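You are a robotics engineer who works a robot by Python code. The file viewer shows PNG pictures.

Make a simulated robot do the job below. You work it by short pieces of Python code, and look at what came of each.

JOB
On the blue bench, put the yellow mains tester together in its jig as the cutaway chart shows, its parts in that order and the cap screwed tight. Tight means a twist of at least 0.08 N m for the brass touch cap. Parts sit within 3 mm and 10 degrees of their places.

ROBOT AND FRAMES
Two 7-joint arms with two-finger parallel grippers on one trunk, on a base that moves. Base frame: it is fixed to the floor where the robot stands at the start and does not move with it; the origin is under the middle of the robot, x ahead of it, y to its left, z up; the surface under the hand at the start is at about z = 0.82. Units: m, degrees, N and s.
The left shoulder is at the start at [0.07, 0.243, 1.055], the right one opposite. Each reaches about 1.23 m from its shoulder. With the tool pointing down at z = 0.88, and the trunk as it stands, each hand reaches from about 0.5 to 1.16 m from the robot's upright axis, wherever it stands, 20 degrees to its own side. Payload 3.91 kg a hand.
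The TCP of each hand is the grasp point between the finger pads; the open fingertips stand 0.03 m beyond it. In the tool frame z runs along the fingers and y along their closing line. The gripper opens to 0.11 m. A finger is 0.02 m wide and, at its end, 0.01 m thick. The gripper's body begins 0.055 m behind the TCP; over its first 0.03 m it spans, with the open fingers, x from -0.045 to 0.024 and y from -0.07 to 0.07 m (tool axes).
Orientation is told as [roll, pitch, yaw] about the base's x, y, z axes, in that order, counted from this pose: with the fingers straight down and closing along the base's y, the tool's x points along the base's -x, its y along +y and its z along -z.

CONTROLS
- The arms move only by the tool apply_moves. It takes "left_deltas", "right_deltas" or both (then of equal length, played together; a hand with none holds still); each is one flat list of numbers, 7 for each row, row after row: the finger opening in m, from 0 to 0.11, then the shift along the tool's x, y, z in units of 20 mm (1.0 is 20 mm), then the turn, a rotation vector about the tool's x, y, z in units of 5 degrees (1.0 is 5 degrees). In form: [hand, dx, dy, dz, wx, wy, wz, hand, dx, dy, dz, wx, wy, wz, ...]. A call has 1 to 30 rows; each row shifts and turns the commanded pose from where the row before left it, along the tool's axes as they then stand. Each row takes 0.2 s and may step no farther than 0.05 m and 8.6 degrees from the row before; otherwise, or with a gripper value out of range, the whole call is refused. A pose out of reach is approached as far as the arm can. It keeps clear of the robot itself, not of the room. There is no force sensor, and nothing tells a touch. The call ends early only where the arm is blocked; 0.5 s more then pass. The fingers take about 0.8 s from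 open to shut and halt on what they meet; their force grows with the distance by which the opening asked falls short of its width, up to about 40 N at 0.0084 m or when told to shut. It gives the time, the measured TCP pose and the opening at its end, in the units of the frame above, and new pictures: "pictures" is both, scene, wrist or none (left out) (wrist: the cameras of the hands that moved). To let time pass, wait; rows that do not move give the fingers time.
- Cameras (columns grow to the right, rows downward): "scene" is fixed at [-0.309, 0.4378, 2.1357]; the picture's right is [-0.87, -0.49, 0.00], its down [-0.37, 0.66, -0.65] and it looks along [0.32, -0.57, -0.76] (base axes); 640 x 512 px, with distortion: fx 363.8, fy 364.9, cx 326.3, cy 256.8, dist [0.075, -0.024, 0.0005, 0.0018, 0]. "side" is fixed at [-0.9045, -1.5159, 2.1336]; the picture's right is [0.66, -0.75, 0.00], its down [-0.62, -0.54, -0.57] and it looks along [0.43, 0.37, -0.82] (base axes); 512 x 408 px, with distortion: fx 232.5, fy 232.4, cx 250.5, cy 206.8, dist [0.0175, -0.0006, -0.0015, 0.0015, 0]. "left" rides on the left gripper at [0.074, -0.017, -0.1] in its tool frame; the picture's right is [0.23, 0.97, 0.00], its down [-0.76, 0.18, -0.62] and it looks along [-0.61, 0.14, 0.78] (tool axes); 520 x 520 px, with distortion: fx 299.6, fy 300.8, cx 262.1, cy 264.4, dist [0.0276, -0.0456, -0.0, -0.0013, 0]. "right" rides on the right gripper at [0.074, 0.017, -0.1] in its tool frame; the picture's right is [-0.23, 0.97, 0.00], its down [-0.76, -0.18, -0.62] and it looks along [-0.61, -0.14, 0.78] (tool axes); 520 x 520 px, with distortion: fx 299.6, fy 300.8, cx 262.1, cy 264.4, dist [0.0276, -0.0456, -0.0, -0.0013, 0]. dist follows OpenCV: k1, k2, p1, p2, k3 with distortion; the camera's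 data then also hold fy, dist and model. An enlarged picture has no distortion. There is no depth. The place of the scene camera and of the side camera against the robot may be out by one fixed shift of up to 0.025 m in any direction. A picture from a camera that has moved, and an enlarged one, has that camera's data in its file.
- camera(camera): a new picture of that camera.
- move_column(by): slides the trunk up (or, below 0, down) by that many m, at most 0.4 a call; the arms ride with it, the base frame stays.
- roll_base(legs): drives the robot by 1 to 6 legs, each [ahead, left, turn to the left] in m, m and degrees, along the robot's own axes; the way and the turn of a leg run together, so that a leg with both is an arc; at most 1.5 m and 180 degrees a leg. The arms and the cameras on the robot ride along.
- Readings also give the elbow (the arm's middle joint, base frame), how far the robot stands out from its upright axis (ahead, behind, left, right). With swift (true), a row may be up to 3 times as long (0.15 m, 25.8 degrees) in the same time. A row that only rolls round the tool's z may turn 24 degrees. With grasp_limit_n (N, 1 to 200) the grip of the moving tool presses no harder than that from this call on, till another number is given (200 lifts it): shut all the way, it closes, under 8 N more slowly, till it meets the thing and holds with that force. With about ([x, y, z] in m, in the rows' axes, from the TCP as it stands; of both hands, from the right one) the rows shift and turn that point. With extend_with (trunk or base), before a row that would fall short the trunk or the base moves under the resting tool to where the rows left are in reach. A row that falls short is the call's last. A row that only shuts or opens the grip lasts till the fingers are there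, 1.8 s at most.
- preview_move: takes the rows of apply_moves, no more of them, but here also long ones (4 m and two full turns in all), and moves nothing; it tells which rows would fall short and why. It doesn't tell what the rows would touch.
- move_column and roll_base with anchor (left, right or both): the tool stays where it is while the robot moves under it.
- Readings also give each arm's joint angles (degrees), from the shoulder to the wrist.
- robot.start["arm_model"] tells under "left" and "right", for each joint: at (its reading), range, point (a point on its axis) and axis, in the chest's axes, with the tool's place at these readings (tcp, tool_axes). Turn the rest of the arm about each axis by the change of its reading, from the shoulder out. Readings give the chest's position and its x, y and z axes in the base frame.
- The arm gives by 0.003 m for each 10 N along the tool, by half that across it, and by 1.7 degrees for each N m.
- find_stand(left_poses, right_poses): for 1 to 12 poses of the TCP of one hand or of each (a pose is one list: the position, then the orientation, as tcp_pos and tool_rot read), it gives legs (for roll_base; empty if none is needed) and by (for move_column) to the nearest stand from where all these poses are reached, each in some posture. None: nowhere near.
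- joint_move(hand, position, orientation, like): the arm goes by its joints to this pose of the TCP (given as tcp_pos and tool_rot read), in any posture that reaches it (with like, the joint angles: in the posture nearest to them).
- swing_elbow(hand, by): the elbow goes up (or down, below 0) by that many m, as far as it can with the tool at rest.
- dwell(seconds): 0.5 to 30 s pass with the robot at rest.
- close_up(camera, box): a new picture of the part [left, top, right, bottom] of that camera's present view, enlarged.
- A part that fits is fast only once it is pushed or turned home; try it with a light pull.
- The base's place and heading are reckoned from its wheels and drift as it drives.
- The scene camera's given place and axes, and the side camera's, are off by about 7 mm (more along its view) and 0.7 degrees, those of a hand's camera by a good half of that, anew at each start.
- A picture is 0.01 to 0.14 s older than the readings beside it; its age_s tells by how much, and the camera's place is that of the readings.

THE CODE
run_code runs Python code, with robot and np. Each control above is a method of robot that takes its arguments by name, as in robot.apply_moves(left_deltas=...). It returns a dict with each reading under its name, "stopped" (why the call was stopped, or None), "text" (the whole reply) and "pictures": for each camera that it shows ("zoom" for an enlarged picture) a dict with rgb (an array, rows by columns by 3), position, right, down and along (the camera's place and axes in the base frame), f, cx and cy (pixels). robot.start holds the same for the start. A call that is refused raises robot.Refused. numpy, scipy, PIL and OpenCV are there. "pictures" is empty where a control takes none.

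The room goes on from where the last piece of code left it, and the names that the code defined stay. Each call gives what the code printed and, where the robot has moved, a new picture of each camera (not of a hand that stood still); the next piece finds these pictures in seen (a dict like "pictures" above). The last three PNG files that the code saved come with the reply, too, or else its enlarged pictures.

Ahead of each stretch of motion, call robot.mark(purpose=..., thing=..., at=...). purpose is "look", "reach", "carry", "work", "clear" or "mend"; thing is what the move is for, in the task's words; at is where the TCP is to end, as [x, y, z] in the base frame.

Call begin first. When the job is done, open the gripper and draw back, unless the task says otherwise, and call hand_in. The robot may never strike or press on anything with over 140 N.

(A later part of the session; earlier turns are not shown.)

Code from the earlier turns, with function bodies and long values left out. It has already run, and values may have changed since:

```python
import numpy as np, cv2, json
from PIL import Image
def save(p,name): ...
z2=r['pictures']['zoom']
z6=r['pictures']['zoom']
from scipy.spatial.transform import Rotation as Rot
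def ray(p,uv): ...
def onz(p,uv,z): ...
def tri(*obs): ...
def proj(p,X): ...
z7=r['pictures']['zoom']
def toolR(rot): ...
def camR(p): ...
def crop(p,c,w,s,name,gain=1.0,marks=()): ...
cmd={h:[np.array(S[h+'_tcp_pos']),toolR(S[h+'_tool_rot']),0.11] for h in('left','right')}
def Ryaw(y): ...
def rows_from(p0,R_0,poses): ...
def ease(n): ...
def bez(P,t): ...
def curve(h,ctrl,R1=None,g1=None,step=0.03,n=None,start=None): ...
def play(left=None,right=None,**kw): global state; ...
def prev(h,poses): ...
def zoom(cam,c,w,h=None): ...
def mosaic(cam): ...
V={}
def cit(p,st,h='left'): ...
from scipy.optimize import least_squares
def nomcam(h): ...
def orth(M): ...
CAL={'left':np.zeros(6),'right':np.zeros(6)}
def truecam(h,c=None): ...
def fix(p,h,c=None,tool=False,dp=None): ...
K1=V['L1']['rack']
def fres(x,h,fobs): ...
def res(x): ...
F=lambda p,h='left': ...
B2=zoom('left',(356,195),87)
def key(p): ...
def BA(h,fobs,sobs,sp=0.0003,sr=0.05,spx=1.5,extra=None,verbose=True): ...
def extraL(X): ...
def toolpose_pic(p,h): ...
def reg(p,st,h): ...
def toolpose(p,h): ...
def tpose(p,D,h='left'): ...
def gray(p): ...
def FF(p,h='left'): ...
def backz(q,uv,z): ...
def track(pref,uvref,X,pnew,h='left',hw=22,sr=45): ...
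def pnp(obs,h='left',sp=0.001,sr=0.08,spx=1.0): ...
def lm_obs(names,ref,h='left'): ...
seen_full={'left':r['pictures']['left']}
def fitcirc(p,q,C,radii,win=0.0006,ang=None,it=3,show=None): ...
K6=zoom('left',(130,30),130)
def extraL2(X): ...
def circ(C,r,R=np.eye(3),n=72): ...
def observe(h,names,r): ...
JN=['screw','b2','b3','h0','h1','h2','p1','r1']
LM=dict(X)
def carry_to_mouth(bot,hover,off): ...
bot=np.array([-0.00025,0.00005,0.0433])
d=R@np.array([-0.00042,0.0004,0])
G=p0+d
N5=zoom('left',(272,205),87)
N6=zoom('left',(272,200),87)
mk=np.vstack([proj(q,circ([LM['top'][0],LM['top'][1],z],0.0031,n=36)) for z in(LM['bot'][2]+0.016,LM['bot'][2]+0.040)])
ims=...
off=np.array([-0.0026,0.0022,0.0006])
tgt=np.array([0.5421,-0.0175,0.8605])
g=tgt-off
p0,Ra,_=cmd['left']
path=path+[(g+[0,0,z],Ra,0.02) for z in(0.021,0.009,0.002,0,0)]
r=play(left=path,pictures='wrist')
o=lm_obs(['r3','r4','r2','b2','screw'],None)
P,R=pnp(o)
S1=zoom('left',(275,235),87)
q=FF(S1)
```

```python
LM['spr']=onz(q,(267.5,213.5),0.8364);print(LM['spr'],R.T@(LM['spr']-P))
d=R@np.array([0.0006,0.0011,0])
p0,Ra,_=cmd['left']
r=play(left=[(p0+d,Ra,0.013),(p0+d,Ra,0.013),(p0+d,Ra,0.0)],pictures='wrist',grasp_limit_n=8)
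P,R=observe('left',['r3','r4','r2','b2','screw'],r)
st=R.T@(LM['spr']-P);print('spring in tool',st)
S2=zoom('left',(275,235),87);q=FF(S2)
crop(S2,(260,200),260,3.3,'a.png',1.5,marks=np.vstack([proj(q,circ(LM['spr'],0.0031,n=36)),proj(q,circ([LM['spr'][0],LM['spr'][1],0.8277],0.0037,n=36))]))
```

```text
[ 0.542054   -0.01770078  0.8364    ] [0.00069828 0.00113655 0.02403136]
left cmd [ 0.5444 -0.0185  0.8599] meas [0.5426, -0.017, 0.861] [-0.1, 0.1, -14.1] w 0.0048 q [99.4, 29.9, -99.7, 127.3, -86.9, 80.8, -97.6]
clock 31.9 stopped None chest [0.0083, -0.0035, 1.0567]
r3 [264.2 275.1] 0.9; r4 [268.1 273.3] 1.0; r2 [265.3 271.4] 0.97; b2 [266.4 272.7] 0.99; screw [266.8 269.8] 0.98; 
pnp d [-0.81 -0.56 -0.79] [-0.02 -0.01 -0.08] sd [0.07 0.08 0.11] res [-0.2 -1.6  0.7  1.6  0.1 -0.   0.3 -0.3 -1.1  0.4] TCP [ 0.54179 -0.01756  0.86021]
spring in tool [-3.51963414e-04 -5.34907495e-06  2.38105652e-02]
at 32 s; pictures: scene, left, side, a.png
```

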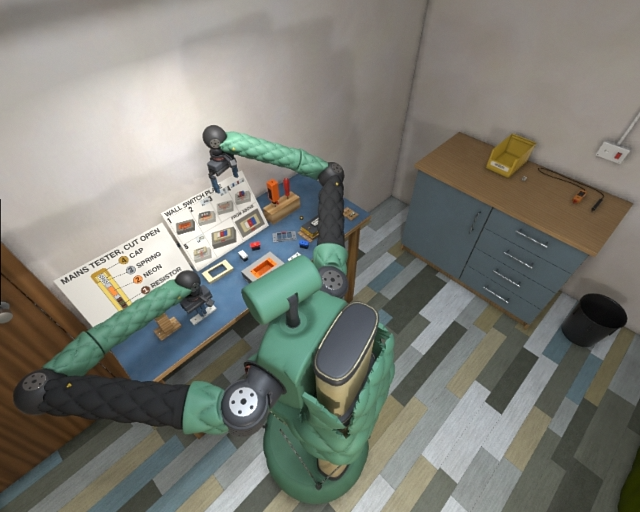

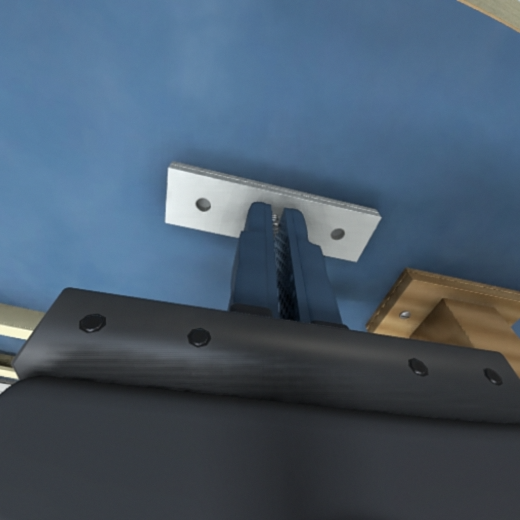

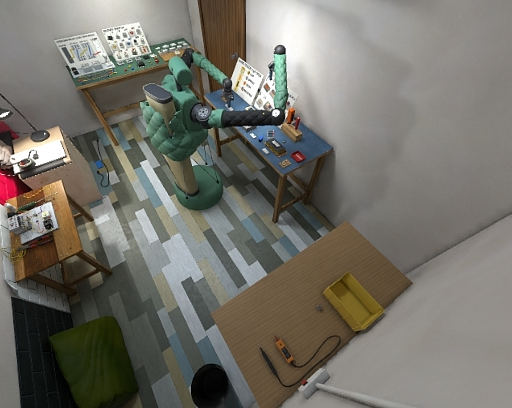

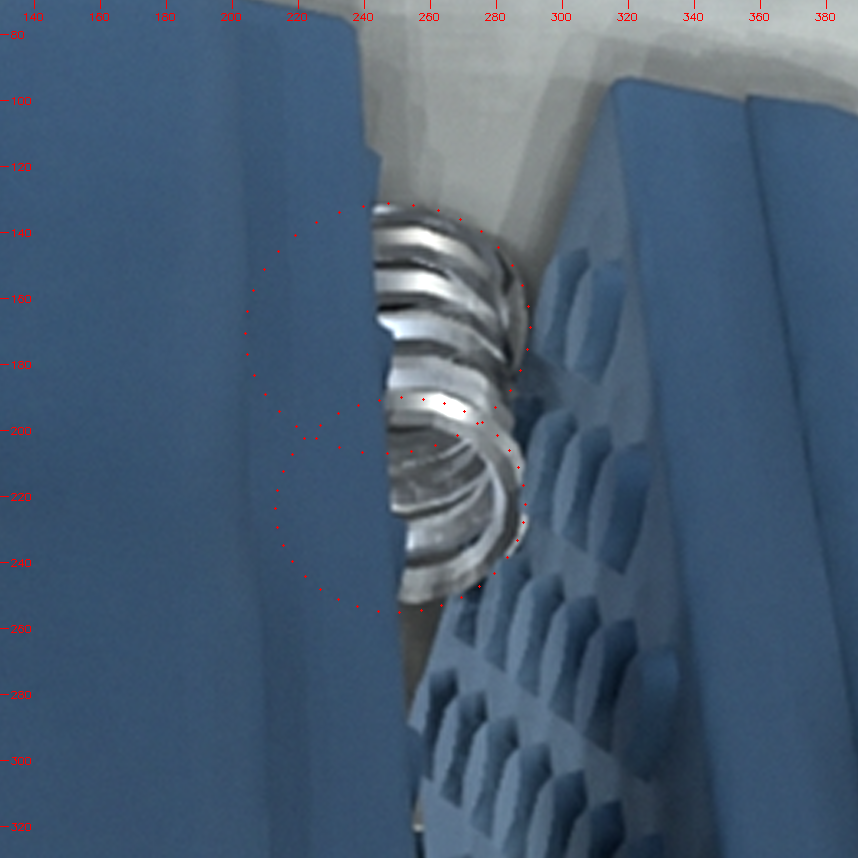

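```python
robot.mark(purpose='carry',thing='spring',at=[0.620,0.1013,1.016])
bot=np.array([-0.0002,0.0,0.0374])
r=play(left=carry_to_mouth(bot,0.004,np.array([-0.0022,0.0020,0.0006])),pictures='wrist')
P,R=observe('left',JN,r)
print('mouth in tool',R.T@(LM['top']-P),'bottom',bot)
S3=zoom('left',(272,205),87);q=FF(S3);qt=fix(S3,'left',tool=True)
crop(S3,(260,330),300,3,'b.png',1.4,marks=np.vstack([proj(q,circ(LM['top'],0.00368,n=36)),proj(q,circ(LM['top'],0.0065,n=36)),proj(qt,circ(bot-[0,0,0.0005],0.0031,n=60)),proj(qt,circ([-0.0002,0,0.0238],0.0031,n=36))]))
```

```text
[ 0.544 -0.018  0.864] [ 0.544 -0.018  0.874] [ 0.544 -0.018  0.892] [ 0.544 -0.018  0.908] [ 0.545 -0.018  0.929] [ 0.545 -0.017  0.955] [ 0.548 -0.013  0.985] [ 0.554 -0.004  1.015] [0.564 0.011 1.042] [0.579 0.034 1.059] [0.595 0.058 1.066] [0.61  0.08  1.062] [0.62  0.095 1.052] [0.623 0.099 1.037] [0.623 0.099 1.029] [0.623 0.099 1.025] [0.623 0.099 1.025] left cmd [0.6227 0.0992 1.0252] meas [0.6206, 0.0993, 1.0269] [0.1, -0.1, -14.1] w 0.0055 q [108.5, 42.6, -91.5, 120.4, -73.3, 92.5, -116.2]
clock 35.9 stopped None chest [0.0093, -0.0012, 1.0554]
screw [254.5 259.5] 0.98; b2 [257.1 263. ] 0.99; b3 [256.1 263.2] 0.99; h0 [254.1 257.3] 1.0; h1 [255.2 259.6] 0.98; h2 [256.4 260.1] 0.99; p1 [252.4 260. ] 0.97; r1 [257.6 269.8] 1.0; 
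pnp d [ 0.32  0.81 -0.24] [-0.07  0.08 -0.1 ] sd [0.19 0.12 0.35] res [ 0.3 -0.4  0.  -1.1 -0.8  0.9  0.   0.1  0.5  0.1 -1.2 -0.5  1.5  1.
 -0.6 -0.3] TCP [0.62092 0.10011 1.02666]
mouth in tool [0.00046203 0.00096753 0.04228784] bottom [-0.0002  0.      0.0374]
at 36 s; pictures: scene, left, side, b.png
```

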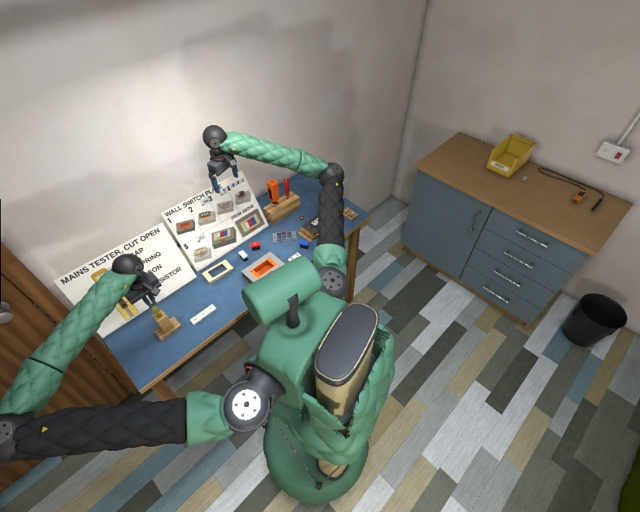

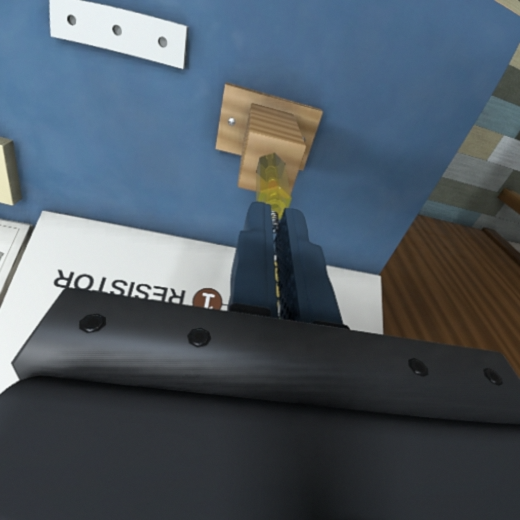

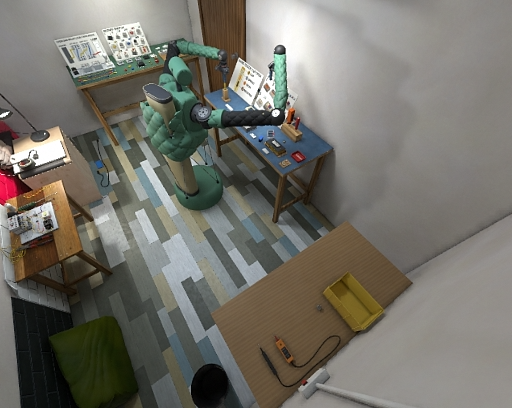

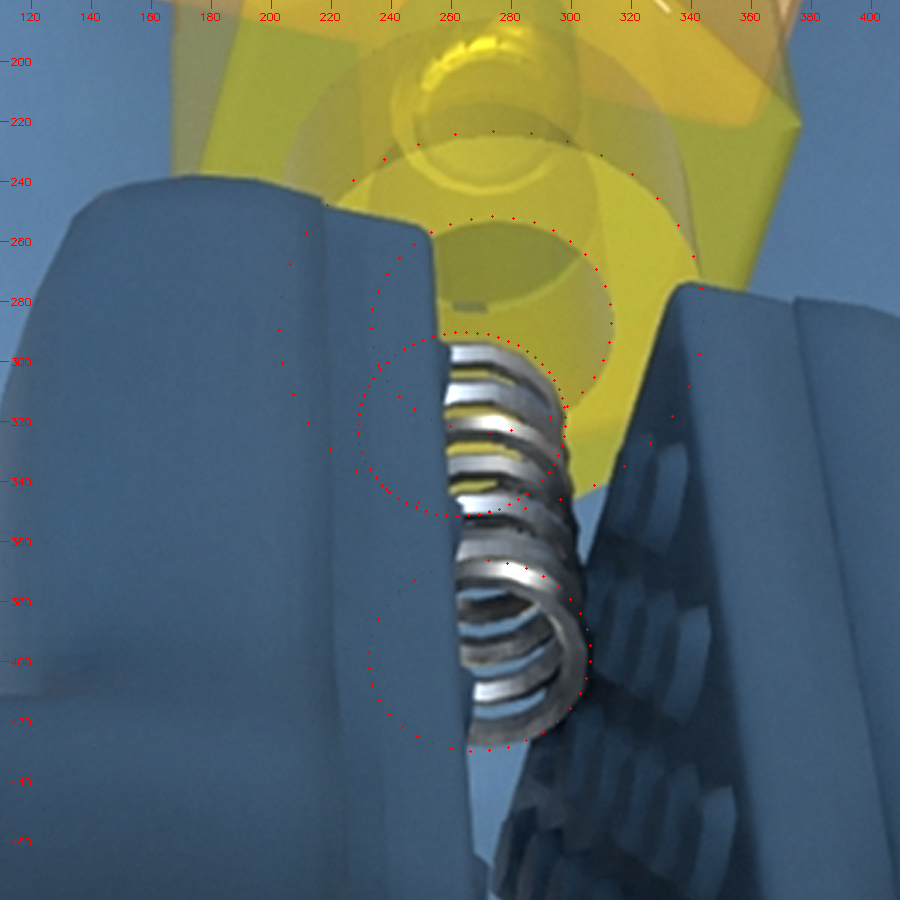

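```python
bot=np.array([-0.0001,0.0,0.0374])
want=LM['top']+[0,0,0.001]-R@bot
print((want-P)*1e3)
p0,Ra,_=cmd['left'];G=p0+want-P
r=play(left=[(G+[0,0,0.001],Ra,0.0),(G,Ra,0.0)],pictures='wrist')
P,R=observe('left',JN,r)
print('mouth in tool',R.T@(LM['top']-P),'bottom',bot)
S4=zoom('left',(272,205),87);q=FF(S4)
crop(S4,(260,290),200,4,'b.png',1.4,marks=np.vstack([proj(q,circ(LM['top'],0.00368,n=36)),proj(q,circ(LM['top'],0.0065,n=36))]))
```

```text
[-0.30565052  1.07949663 -3.88714909]
left cmd [0.6224 0.1003 1.0213] meas [0.6197, 0.1007, 1.0225] [0.1, -0.1, -14.1] w 0.0055 q [108.1, 42.9, -91.7, 120.7, -73.7, 92.3, -116.1]
clock 36.6 stopped None chest [0.0093, -0.0011, 1.0554]
screw [254.9 260.3] 0.99; b2 [257.  262.4] 0.99; b3 [257.3 257.7] 0.99; h0 [252.6 259.8] 1.0; h1 [250.3 256.9] 0.99; h2 [252.2 258.3] 0.99; p1 [250.5 256.1] 0.98; r1 [259.7 261.7] 0.99; 
pnp d [ 0.52  0.88 -0.51] [-0.06  0.04 -0.11] sd [0.19 0.11 0.34] res [ 0.3 -0.2 -0.1 -1.2 -0.9  1.2  0.4  0.2  0.3  0.  -1.  -0.5  1.1  0.5
 -0.4 -0.3] TCP [0.62022 0.10158 1.02199]
mouth in tool [-0.00058599 -0.00027697  0.03761528] bottom [-0.0001  0.      0.0374]
at 37 s; pictures: scene, left, side, b.png
```

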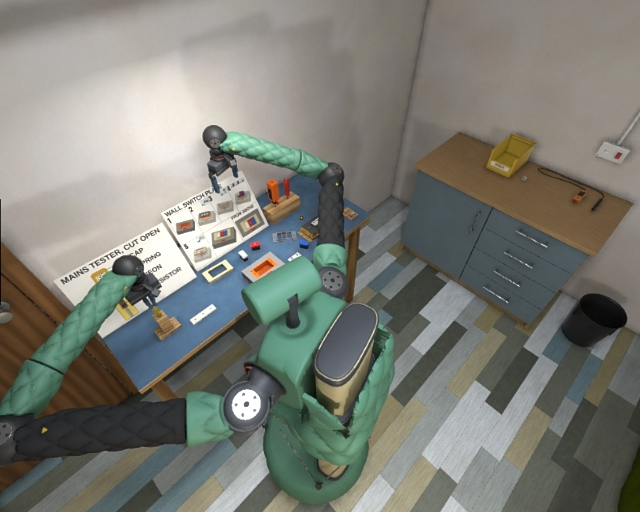

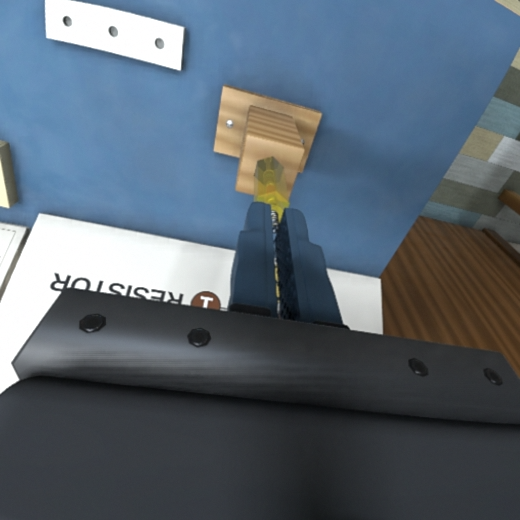

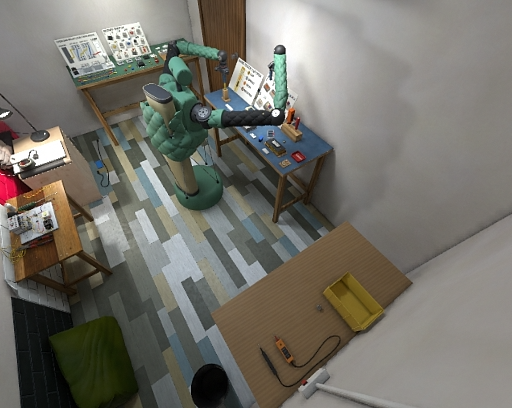

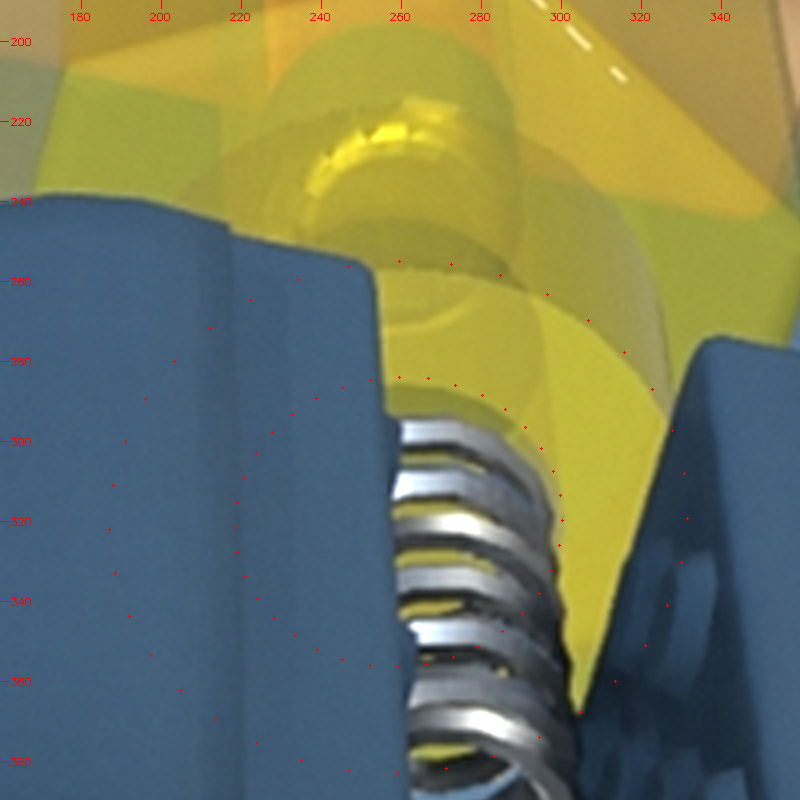

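```python
d=R@np.array([-0.0005,-0.00022,0]);d[2]=0
p0,Ra,_=cmd['left'];G=p0+d
r=play(left=[(G+[0,0,z],Ra,0.0) for z in(0.0,-0.0012,-0.0035,-0.0056)],pictures='wrist')
P,R=observe('left',JN,r)
print('mouth in tool',R.T@(LM['top']-P),'bottom',bot)
S5=zoom('left',(272,205),87);q=FF(S5)
crop(S5,(260,330),280,3,'b.png',1.4,marks=np.vstack([proj(q,circ(LM['top'],0.00368,n=36)),proj(q,circ(LM['top'],0.0065,n=36))]))
```

```text
left cmd [0.6229 0.1    1.0157] meas [0.6205, 0.1008, 1.0177] [0.1, 0.0, -14.1] w 0.0055 q [107.7, 42.9, -91.8, 120.9, -74.1, 92.0, -116.1]
clock 37.7 stopped None chest [0.0094, -0.0013, 1.0554]
screw [253.  261.6] 0.98; b2 [253.8 266.1] 0.99; b3 [258.1 263.9] 0.99; h0 [252.9 261.9] 1.0; h1 [252.6 264.3] 0.99; h2 [256.  266.5] 0.99; p1 [249.4 261. ] 0.98; r1 [258.1 269.8] 1.0; 
pnp d [ 0.04  0.74 -0.9 ] [-0.07  0.09 -0.1 ] sd [0.18 0.11 0.33] res [-0.1 -0.5  0.  -1.3 -1.   0.8  0.5  0.2  0.4  0.1 -1.1 -0.5  1.2  0.9
 -0.2 -0.1] TCP [0.62054 0.10154 1.0168 ]
mouth in tool [-0.0002695  -0.00030349  0.0324239 ] bottom [-0.0001  0.      0.0374]
at 38 s; pictures: scene, left, side, b.png
```

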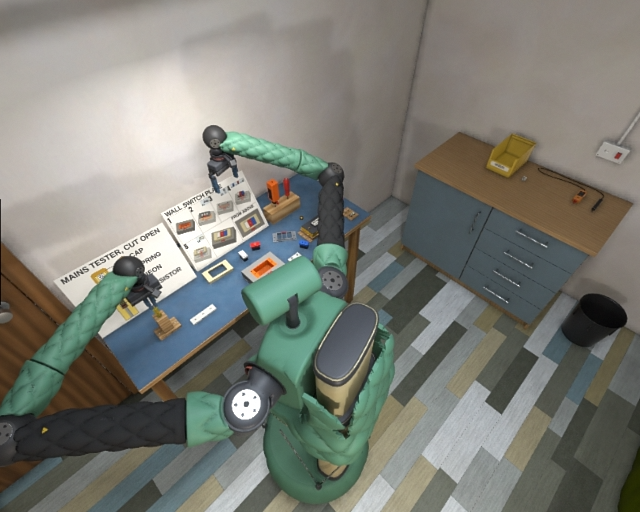

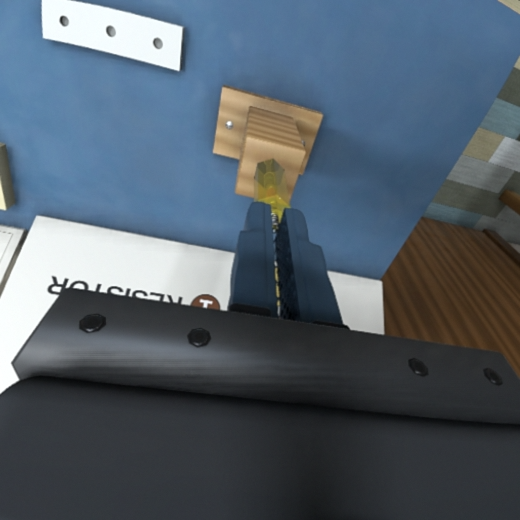

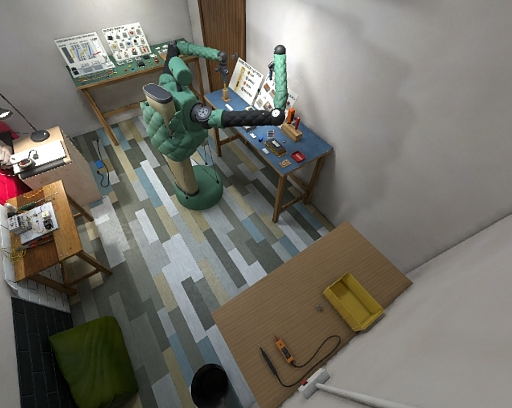

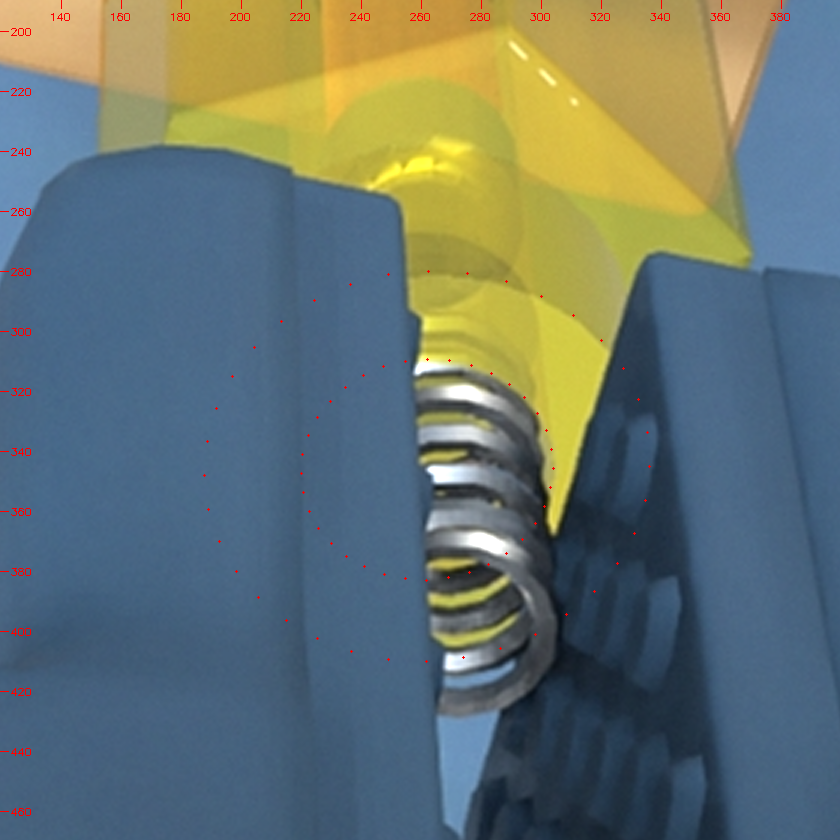

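```python
robot.mark(purpose='clear',thing='spring',at=[0.620,0.101,1.045])
p0,Ra,_=cmd['left']
r=play(left=[(p0,Ra,0.020)],pictures='wrist')
P,R=observe('left',JN,r)
S6=zoom('left',(272,200),87);q=FF(S6)
crop(S6,(260,260),420,2.1,'b.png',1.3)
zc=zoom('scene',(303,215),107);save(zc,'a.png')
a=crop(V['R0']['f1'],(260,260),520,1.7,None,1.8);b=crop(V['R0']['f2'],(260,260),520,1.7,None,1.8);Image.fromarray(np.hstack([a,b])).save('c.png')
```

```text
left cmd [0.6229 0.1    1.0157] meas [0.6204, 0.101, 1.0181] [0.2, 0.0, -14.1] w 0.0203 q [107.8, 42.9, -91.8, 120.8, -74.1, 92.1, -116.1]
clock 38.5 stopped None chest [0.0094, -0.0012, 1.0554]
screw [256.3 262. ] 0.99; b2 [257.2 266.9] 0.99; b3 [254.6 264.9] 0.99; h0 [256.1 262. ] 1.0; h1 [255.9 264.6] 0.99; h2 [258.3 265.9] 0.99; p1 [252.7 260.9] 0.98; r1 [261.8 271.3] 1.0; 
pnp d [ 0.03  0.73 -0.85] [-0.07  0.11 -0.09] sd [0.18 0.11 0.33] res [ 0.3 -0.4  0.  -1.3 -1.2  0.6  0.6  0.2 -0.3 -0.2 -0.6 -0.1  1.2  1.
 -0.2 -0.3] TCP [0.62043 0.10173 1.01725]
at 39 s; pictures: scene, left, side, b.png, a.png, c.png
```

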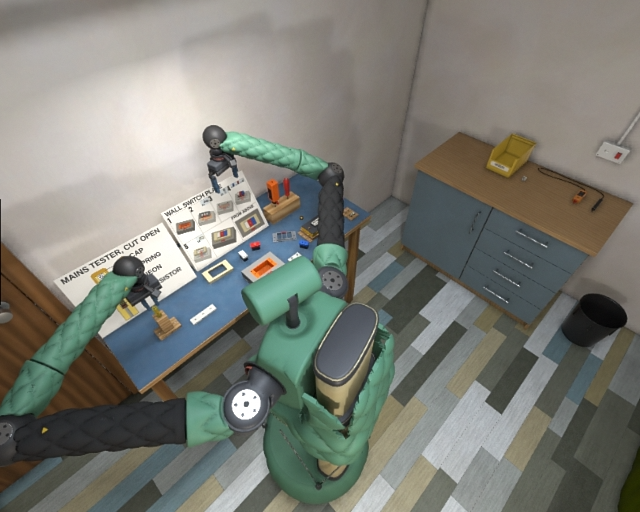

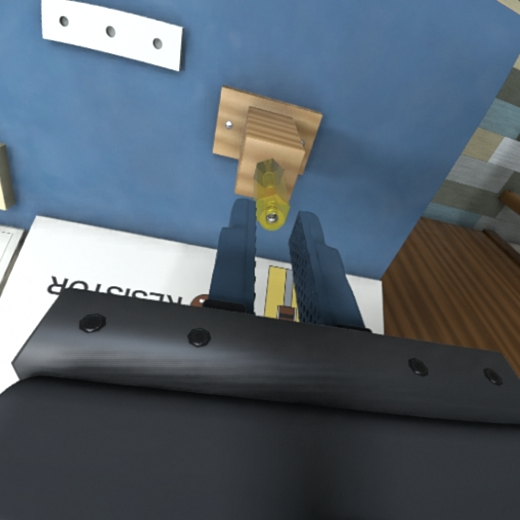

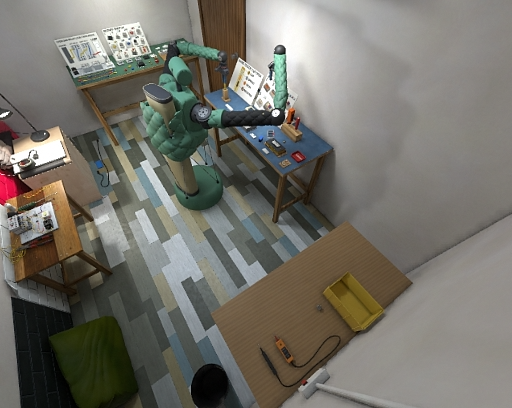

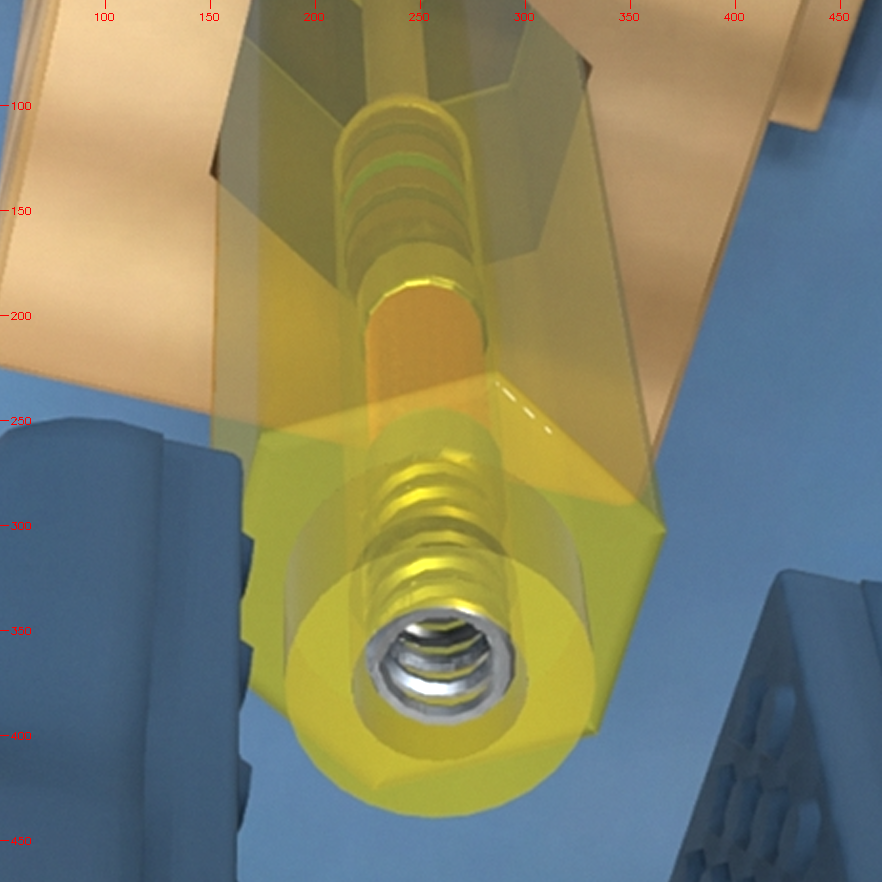

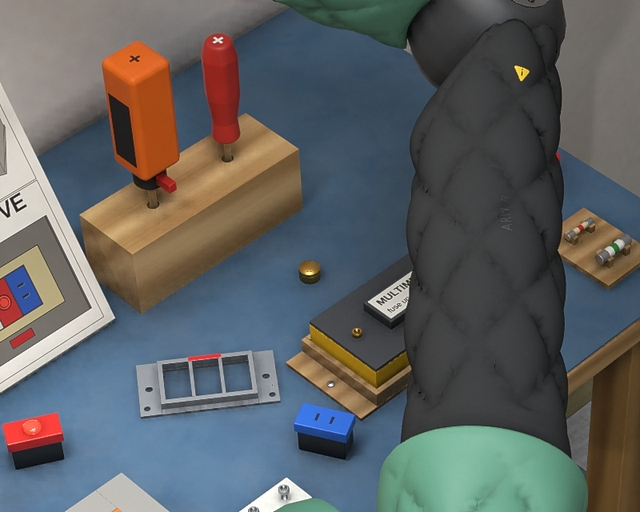

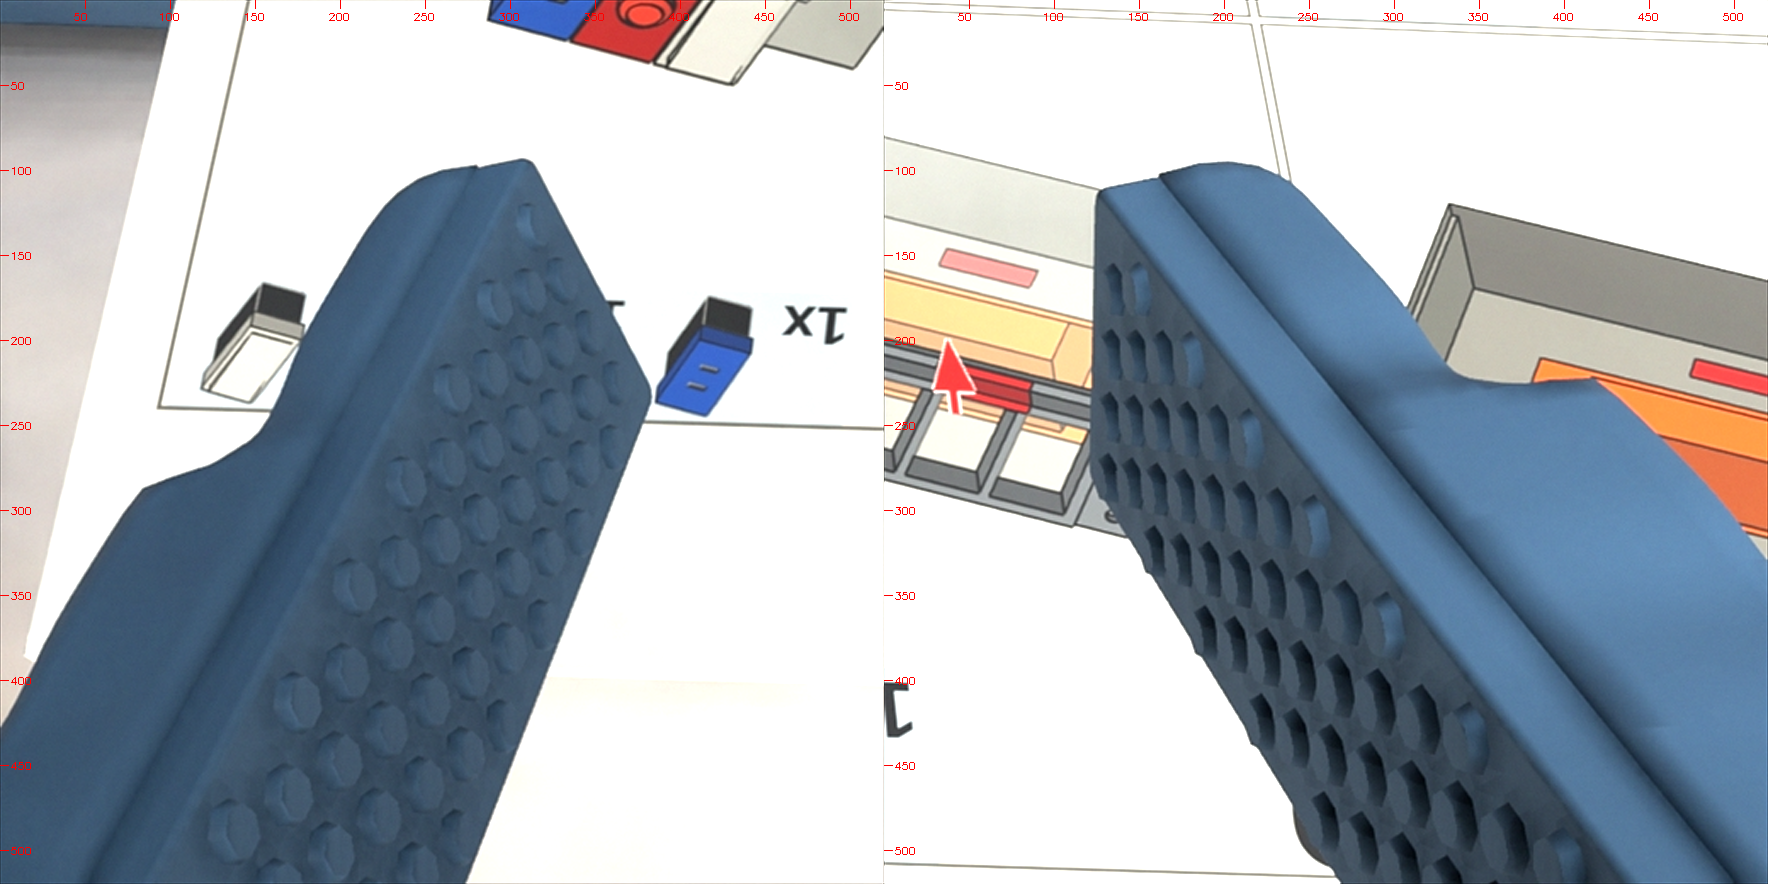

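```python
fa,fb=V['R0']['f1'],V['R0']['f2']
fobsR=[(fa,.11,-1,'n',(280,97)),(fa,.11,-1,'c',(312,92)),(fa,.11,-1,'f',(384,232)),(fb,.11,1,'n',(163,102)),(fb,.11,1,'c',(125,111))]
def fR(x):
    return np.r_[fres(np.r_[x,0.0094,0.0008,0.0042,0.03],'right',fobsR)]
s=least_squares(fR,np.zeros(6),x_scale=1e-3);CAL['right']=s.x;print(s.x[:3]*1e3,np.degrees(s.x[3:]),s.fun.round(1))
# scene camera correction from known landmarks
def adj(p,d):
    q=dict(p);Q=Rot.from_rotvec(d[3:]).as_matrix()@camR(p);q.update(position=np.array(p['position'])+d[:3],right=Q[:,0],down=Q[:,1],along=Q[:,2]);return q
capR=onz(FF(z6,'right'),(75,42),0.832);print('cap from right',capR)
so=[(z2,(123,172),LM['top']),(z2,(254,269),LM['screw']),(z7,(126,317),LM['r1']),(z7,(177,376),LM['r2']),(z7,(459,168),LM['r3']),(z7,(408,116),LM['r4']),(z7,(183,279),LM['neon']),(zc,(310,268),capR)]
def fs(d): return np.r_[np.concatenate([(proj(adj(p,d),X)[0]-uv)/(2 if p is not zc else 6) for p,uv,X in so]),d[:3]/0.015,d[3:]/np.radians(0.7)]
s=least_squares(fs,np.zeros(6),x_scale=1e-3);dS=s.x;print(dS[:3]*1e3,np.degrees(dS[3:]),s.fun.round(1))
Sc=adj(zc,dS)
zsd=zoom('side',(288,135),85);save(zsd,'a.png')
for n,uv,z in(('cap',(310,268),0.832),('block near-left foot',(141,311),0.8205),('block near-right foot',(302,207),0.8205),('meter jig corner',(286,363),0.826),('meter jig corner2',(362,417),0.826),('meter top',(309,324),0.86),('frame',(273,350),0.825)):
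    print(n,onz(Sc,uv,z).round(3))
print('block top',tri((Sc,(134,252)),(FF(z6,'right'),(448,310))))
save(V['R0']['m'][0],'b.png')
```

```text
[ 1.88469682 -1.66251226 -0.83913804] [ 0.04489919  0.31333018 -0.15289563] [ 1.2  1.3 -0.6  0.6 -1.  -1.9 -0.5  0.4  0.8 -0.6  0.5 -0.4 -0.2  0.1
  0.8 -0.4 -0.6  0. ]
cap from right [ 0.49281601 -0.71246211  0.832     ]
[ 3.72613538  3.80544803 11.69215005] [-0.02108353 -0.00484984  0.11710156] [-0.9 -0.3  0.2  0.1 -0.   0.4  0.1 -0.9  0.2  0.5 -0.1 -0.1  0.2  0.3
 -0.3 -0.   0.2  0.3  0.8 -0.  -0.   0.2]
cap [ 0.492 -0.713  0.832]
block near-left foot [ 0.598 -0.606  0.82 ]
block near-right foot [ 0.547 -0.788  0.82 ]
meter jig corner [ 0.451 -0.61   0.826]
meter jig corner2 [ 0.364 -0.588  0.826]
meter top [ 0.439 -0.63   0.86 ]
frame [ 0.47  -0.618  0.825]
block top (array([ 0.5944, -0.6014,  0.8927]), [0.0024, 0.0024])
at 39 s; pictures: a.png, b.png
```

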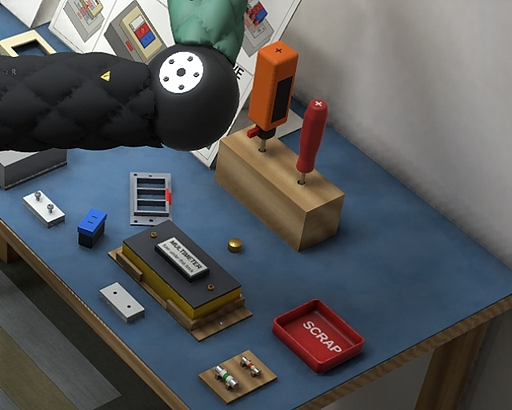

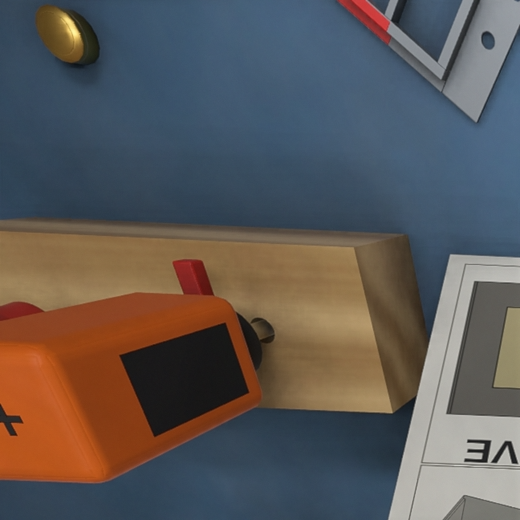

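```python
hole=onz(Sc,(152,203),0.892);o_,d_=ray(Sc,(135,59));t=((hole-o_)[:2]@d_[:2])/(d_[:2]@d_[:2]);print('orange top',o_+t*d_,hole)
hole=onz(Sc,(227,157),0.892);o_,d_=ray(Sc,(218,40));t=((hole-o_)[:2]@d_[:2])/(d_[:2]@d_[:2]);print('red top',o_+t*d_,hole)
p0,Ra,_=cmd['left']
pl=curve('left',[p0+[0,0,0.06],[0.61,0.16,1.12],[0.585,0.33,1.12]],Ryaw(-28),0.05,n=12)
pr=curve('right',[[0.56,-0.56,1.19],[0.49,-0.68,1.15],[0.488,-0.70,1.04]],Ryaw(-15),0.036,n=13)
for q,_,_ in pr: print(q.round(3),end=' ')
prev('right',pr+[([0.492,-0.713,0.853],Ryaw(-15),0.036)]);prev('left',pl)
```

```text
orange top [ 0.61427207 -0.66469114  1.04527906] [ 0.61633715 -0.66297466  0.892     ]
red top [ 0.5910685  -0.7465922   1.01813794] [ 0.59321229 -0.74497499  0.892     ]
[ 0.668 -0.455  1.185] [ 0.652 -0.471  1.185] [ 0.633 -0.492  1.184] [ 0.612 -0.516  1.182] [ 0.589 -0.543  1.177] [ 0.566 -0.571  1.17 ] [ 0.545 -0.601  1.159] [ 0.526 -0.629  1.144] [ 0.51  -0.654  1.124] [ 0.499 -0.674  1.102] [ 0.492 -0.688  1.078] [ 0.489 -0.696  1.057] [ 0.488 -0.7    1.04 ] right hand would fall short: row 8, 9, 10, 11, 12, 13, 14 (row 8: joint 1, 6 at its end (1 is at the shoulder); short by 0.01 m and 0.0 degrees; another posture of the arm reaches the last pose; with extend_with the robot looks for a place from which the rows are in reach)
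every row is in reach
at 39 s; pictures: scene, side
```

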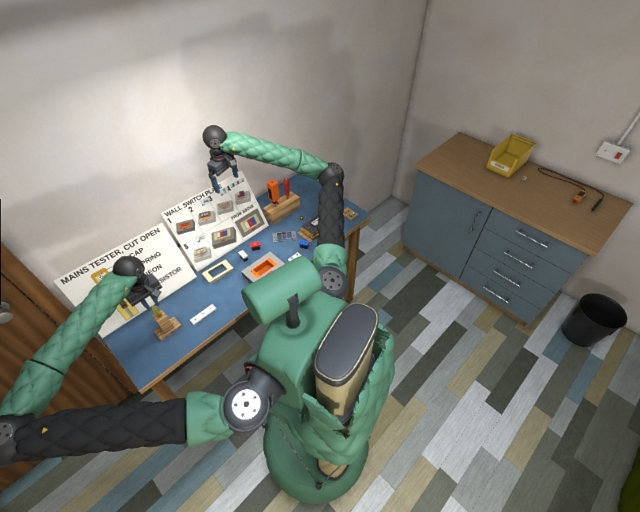

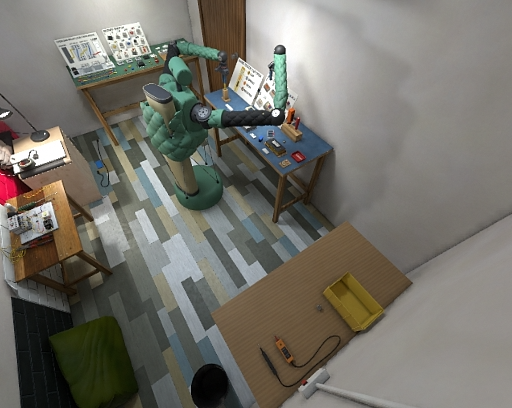

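```python
pr=curve('right',[[0.58,-0.49,1.11],[0.495,-0.61,1.05],[0.488,-0.695,1.01]],Ryaw(-15),0.036,n=13)
for q,_,_ in pr: print(q.round(3),end=' ')
down=[([0.492,-0.713,0.92],Ryaw(-15),0.036),([0.492,-0.713,0.853],Ryaw(-15),0.036)]
back=[([0.49,-0.70,0.95],Ryaw(-15),0.036),([0.48,-0.55,1.03],Ryaw(0),0.036),([0.52,-0.25,1.07],Ryaw(30),0.036),([0.62,0.10,1.06],Ryaw(60),0.036),([0.62,0.10,1.01],Ryaw(60),0.036)]
prev('right',pr+down);prev('right',pr+down+back)
# chart plane near the tester
zch=zoom('scene',(125,280),150);save(zch,'a.png')
```

```text
[ 0.668 -0.449  1.175] [ 0.652 -0.458  1.163] [ 0.632 -0.471  1.149] [ 0.611 -0.488  1.133] [ 0.589 -0.508  1.116] [ 0.568 -0.532  1.099] [ 0.547 -0.557  1.083] [ 0.529 -0.584  1.067] [ 0.514 -0.611  1.052] [ 0.503 -0.637  1.038] [ 0.495 -0.66   1.027] [ 0.49  -0.68   1.017] [ 0.488 -0.695  1.01 ] every row is in reach
right hand would fall short: row 19, 20 (row 19: the arm would meet the other arm; short by 0.085 m and 7.0 degrees; the last pose is in reach with the trunk moved by -0.3 m; with extend_with the robot looks for a place from which the rows are in reach)
at 39 s; pictures: scene, side, a.png
```

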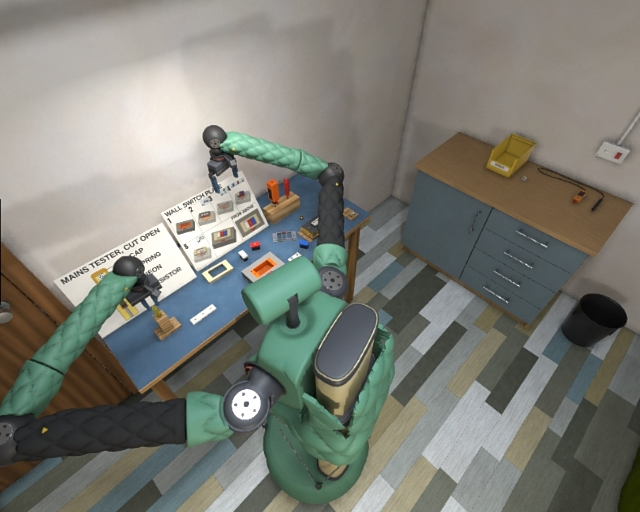

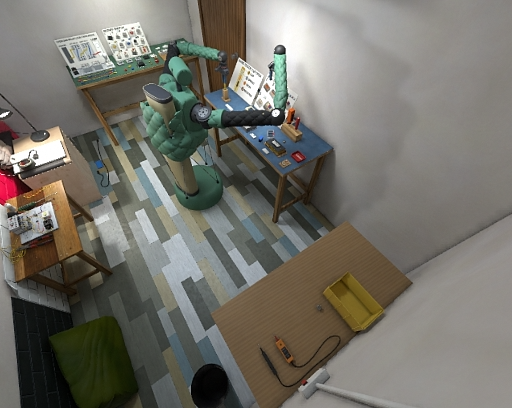

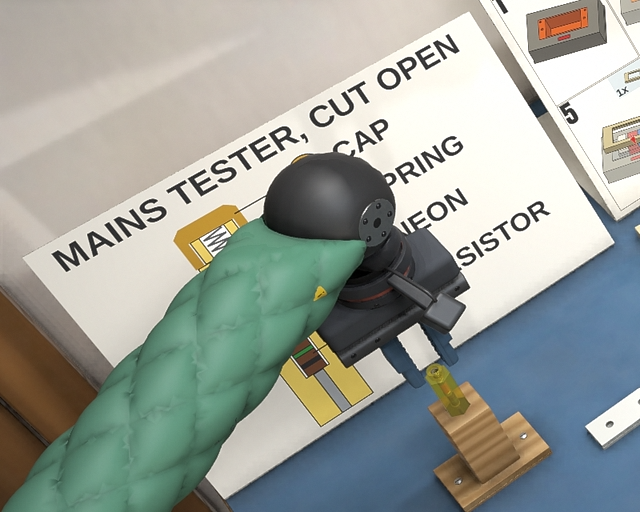

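```python
print('chart bottom',onz(adj(zch,dS),(613,245),0.8205),onz(adj(zch,dS),(227,498),0.8205))
robot.mark(purpose='reach',thing='brass touch cap',at=[0.492,-0.713,0.853])
r=play(left=pl,right=pr,pictures='wrist')
reg(r['pictures']['left'],r,'left');reg(r['pictures']['right'],r,'right');seen_full.update(left=r['pictures']['left'],right=r['pictures']['right'])
V['R1']=dict(m=mosaic('right'),full=r['pictures']['right'],st=r)
uv=proj(FF(seen_full['right'],'right'),capR)[0];C1=zoom('right',uv,87);crop(C1,(260,260),300,3,'a.png',1.3)
fR1=zoom('right',(262,225),130);crop(fR1,(260,260),520,1.7,'b.png',1.6)
```

```text
chart bottom [ 0.70432579 -0.15248459  0.8205    ] [0.81434203 0.25030906 0.8205    ]
left cmd [0.585 0.33  1.12 ] meas [0.5839, 0.3313, 1.1214] [-0.1, 0.0, -27.8] w 0.0508 q [113.1, 66.0, -85.3, 121.3, -68.1, 106.3, -148.9]
right cmd [ 0.488 -0.695  1.01 ] meas [0.4862, -0.6949, 1.0109] [-0.2, -0.2, -14.9] w 0.0356 q [107.8, 99.9, -88.0, 114.3, -85.0, 108.6, -149.9]
clock 42.3 stopped None chest [0.0054, -0.0013, 1.0543]
at 42 s; pictures: scene, right, left, side, a.png, b.png
```

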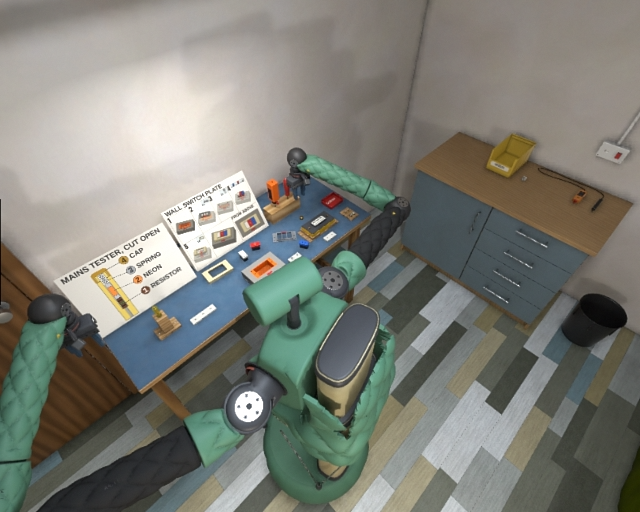

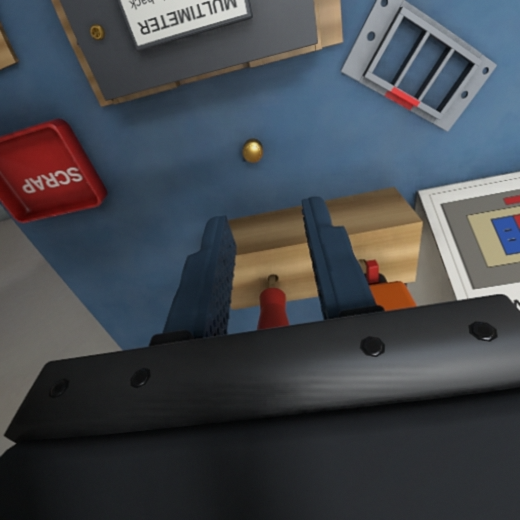

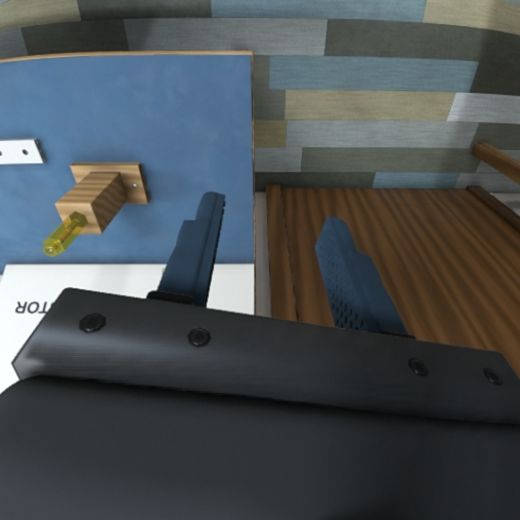

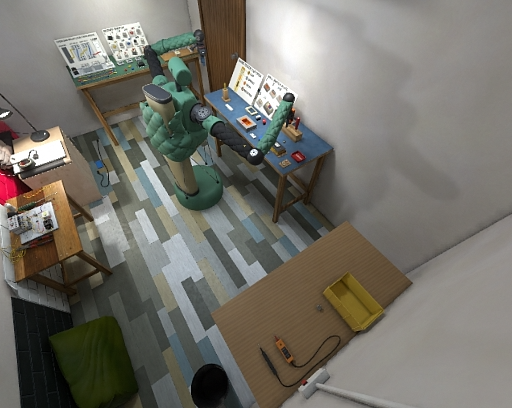

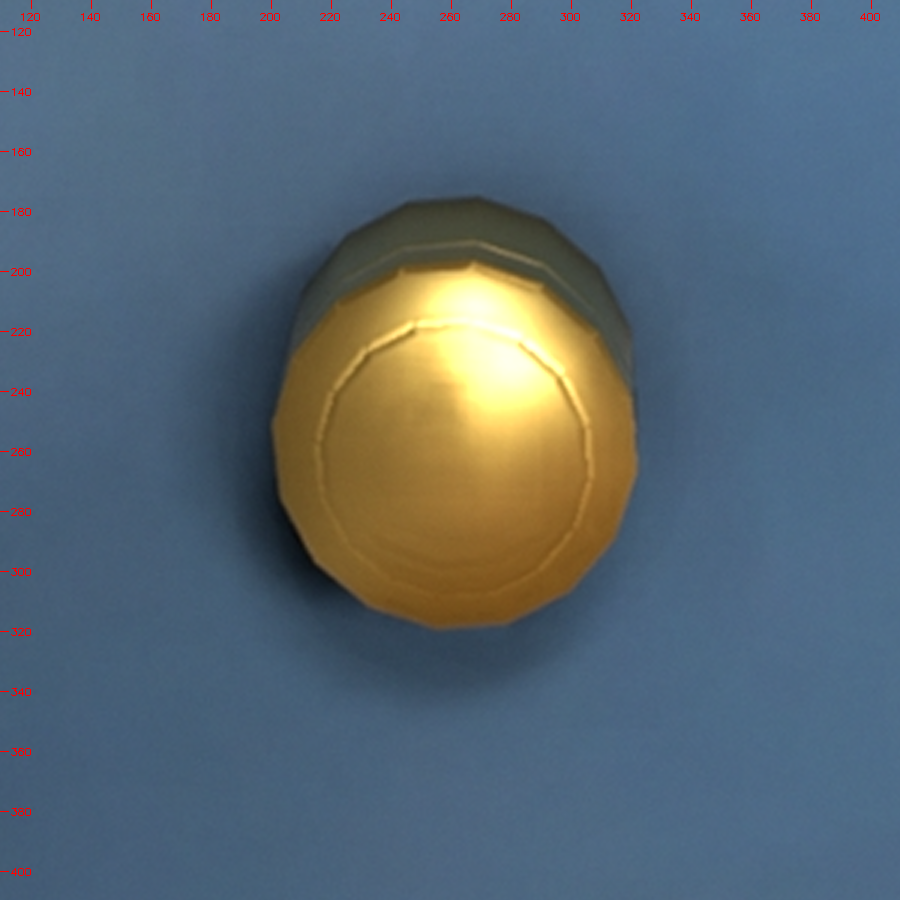

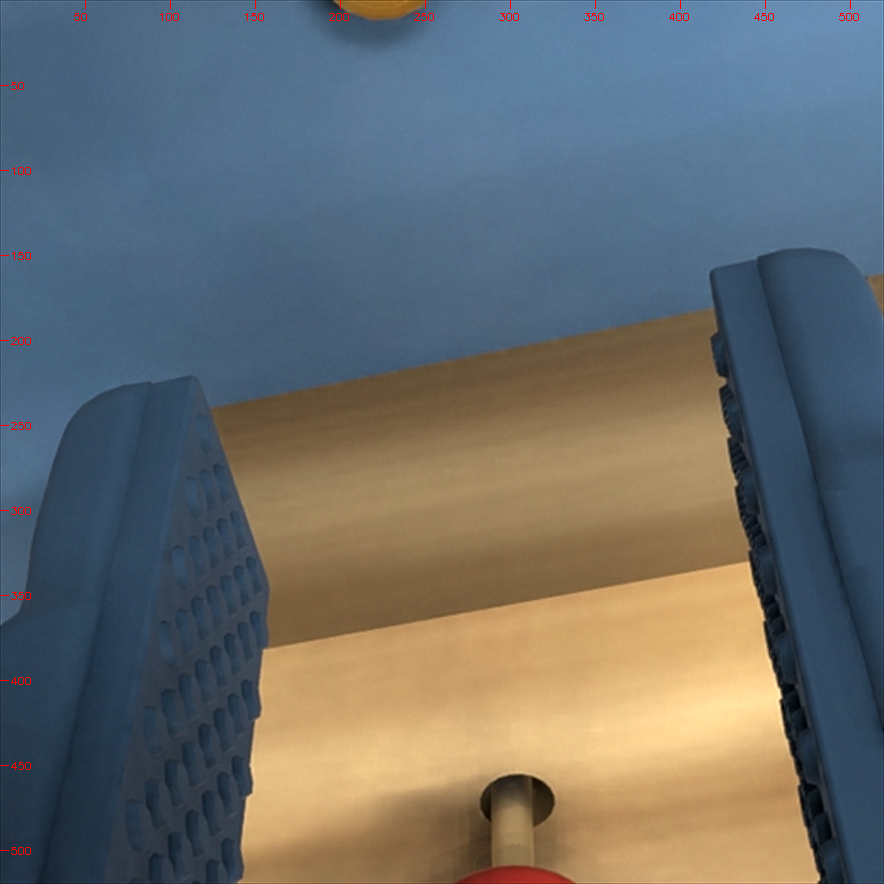

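```python
m0=V['R0']['m'][0];cap0=V['R0']['cap']
Zr={'fc':zoom('right',(445,115),87),'bk':zoom('right',(410,215),100),'fr':zoom('right',(365,55),100),'mm':zoom('right',(110,70),100)}
ims=[crop(Zr[k],(260,260),520,1.2,None,1.3) for k in Zr]
Image.fromarray(np.vstack([np.hstack(ims[:2]),np.hstack(ims[2:])])).save('a.png')
crop(m0,(390,220),440,2.2,'b.png',1.5);crop(cap0,(120,80),200,4,'c.png',1.5)
```

```text
at 42 s; pictures: a.png, b.png, c.png
```

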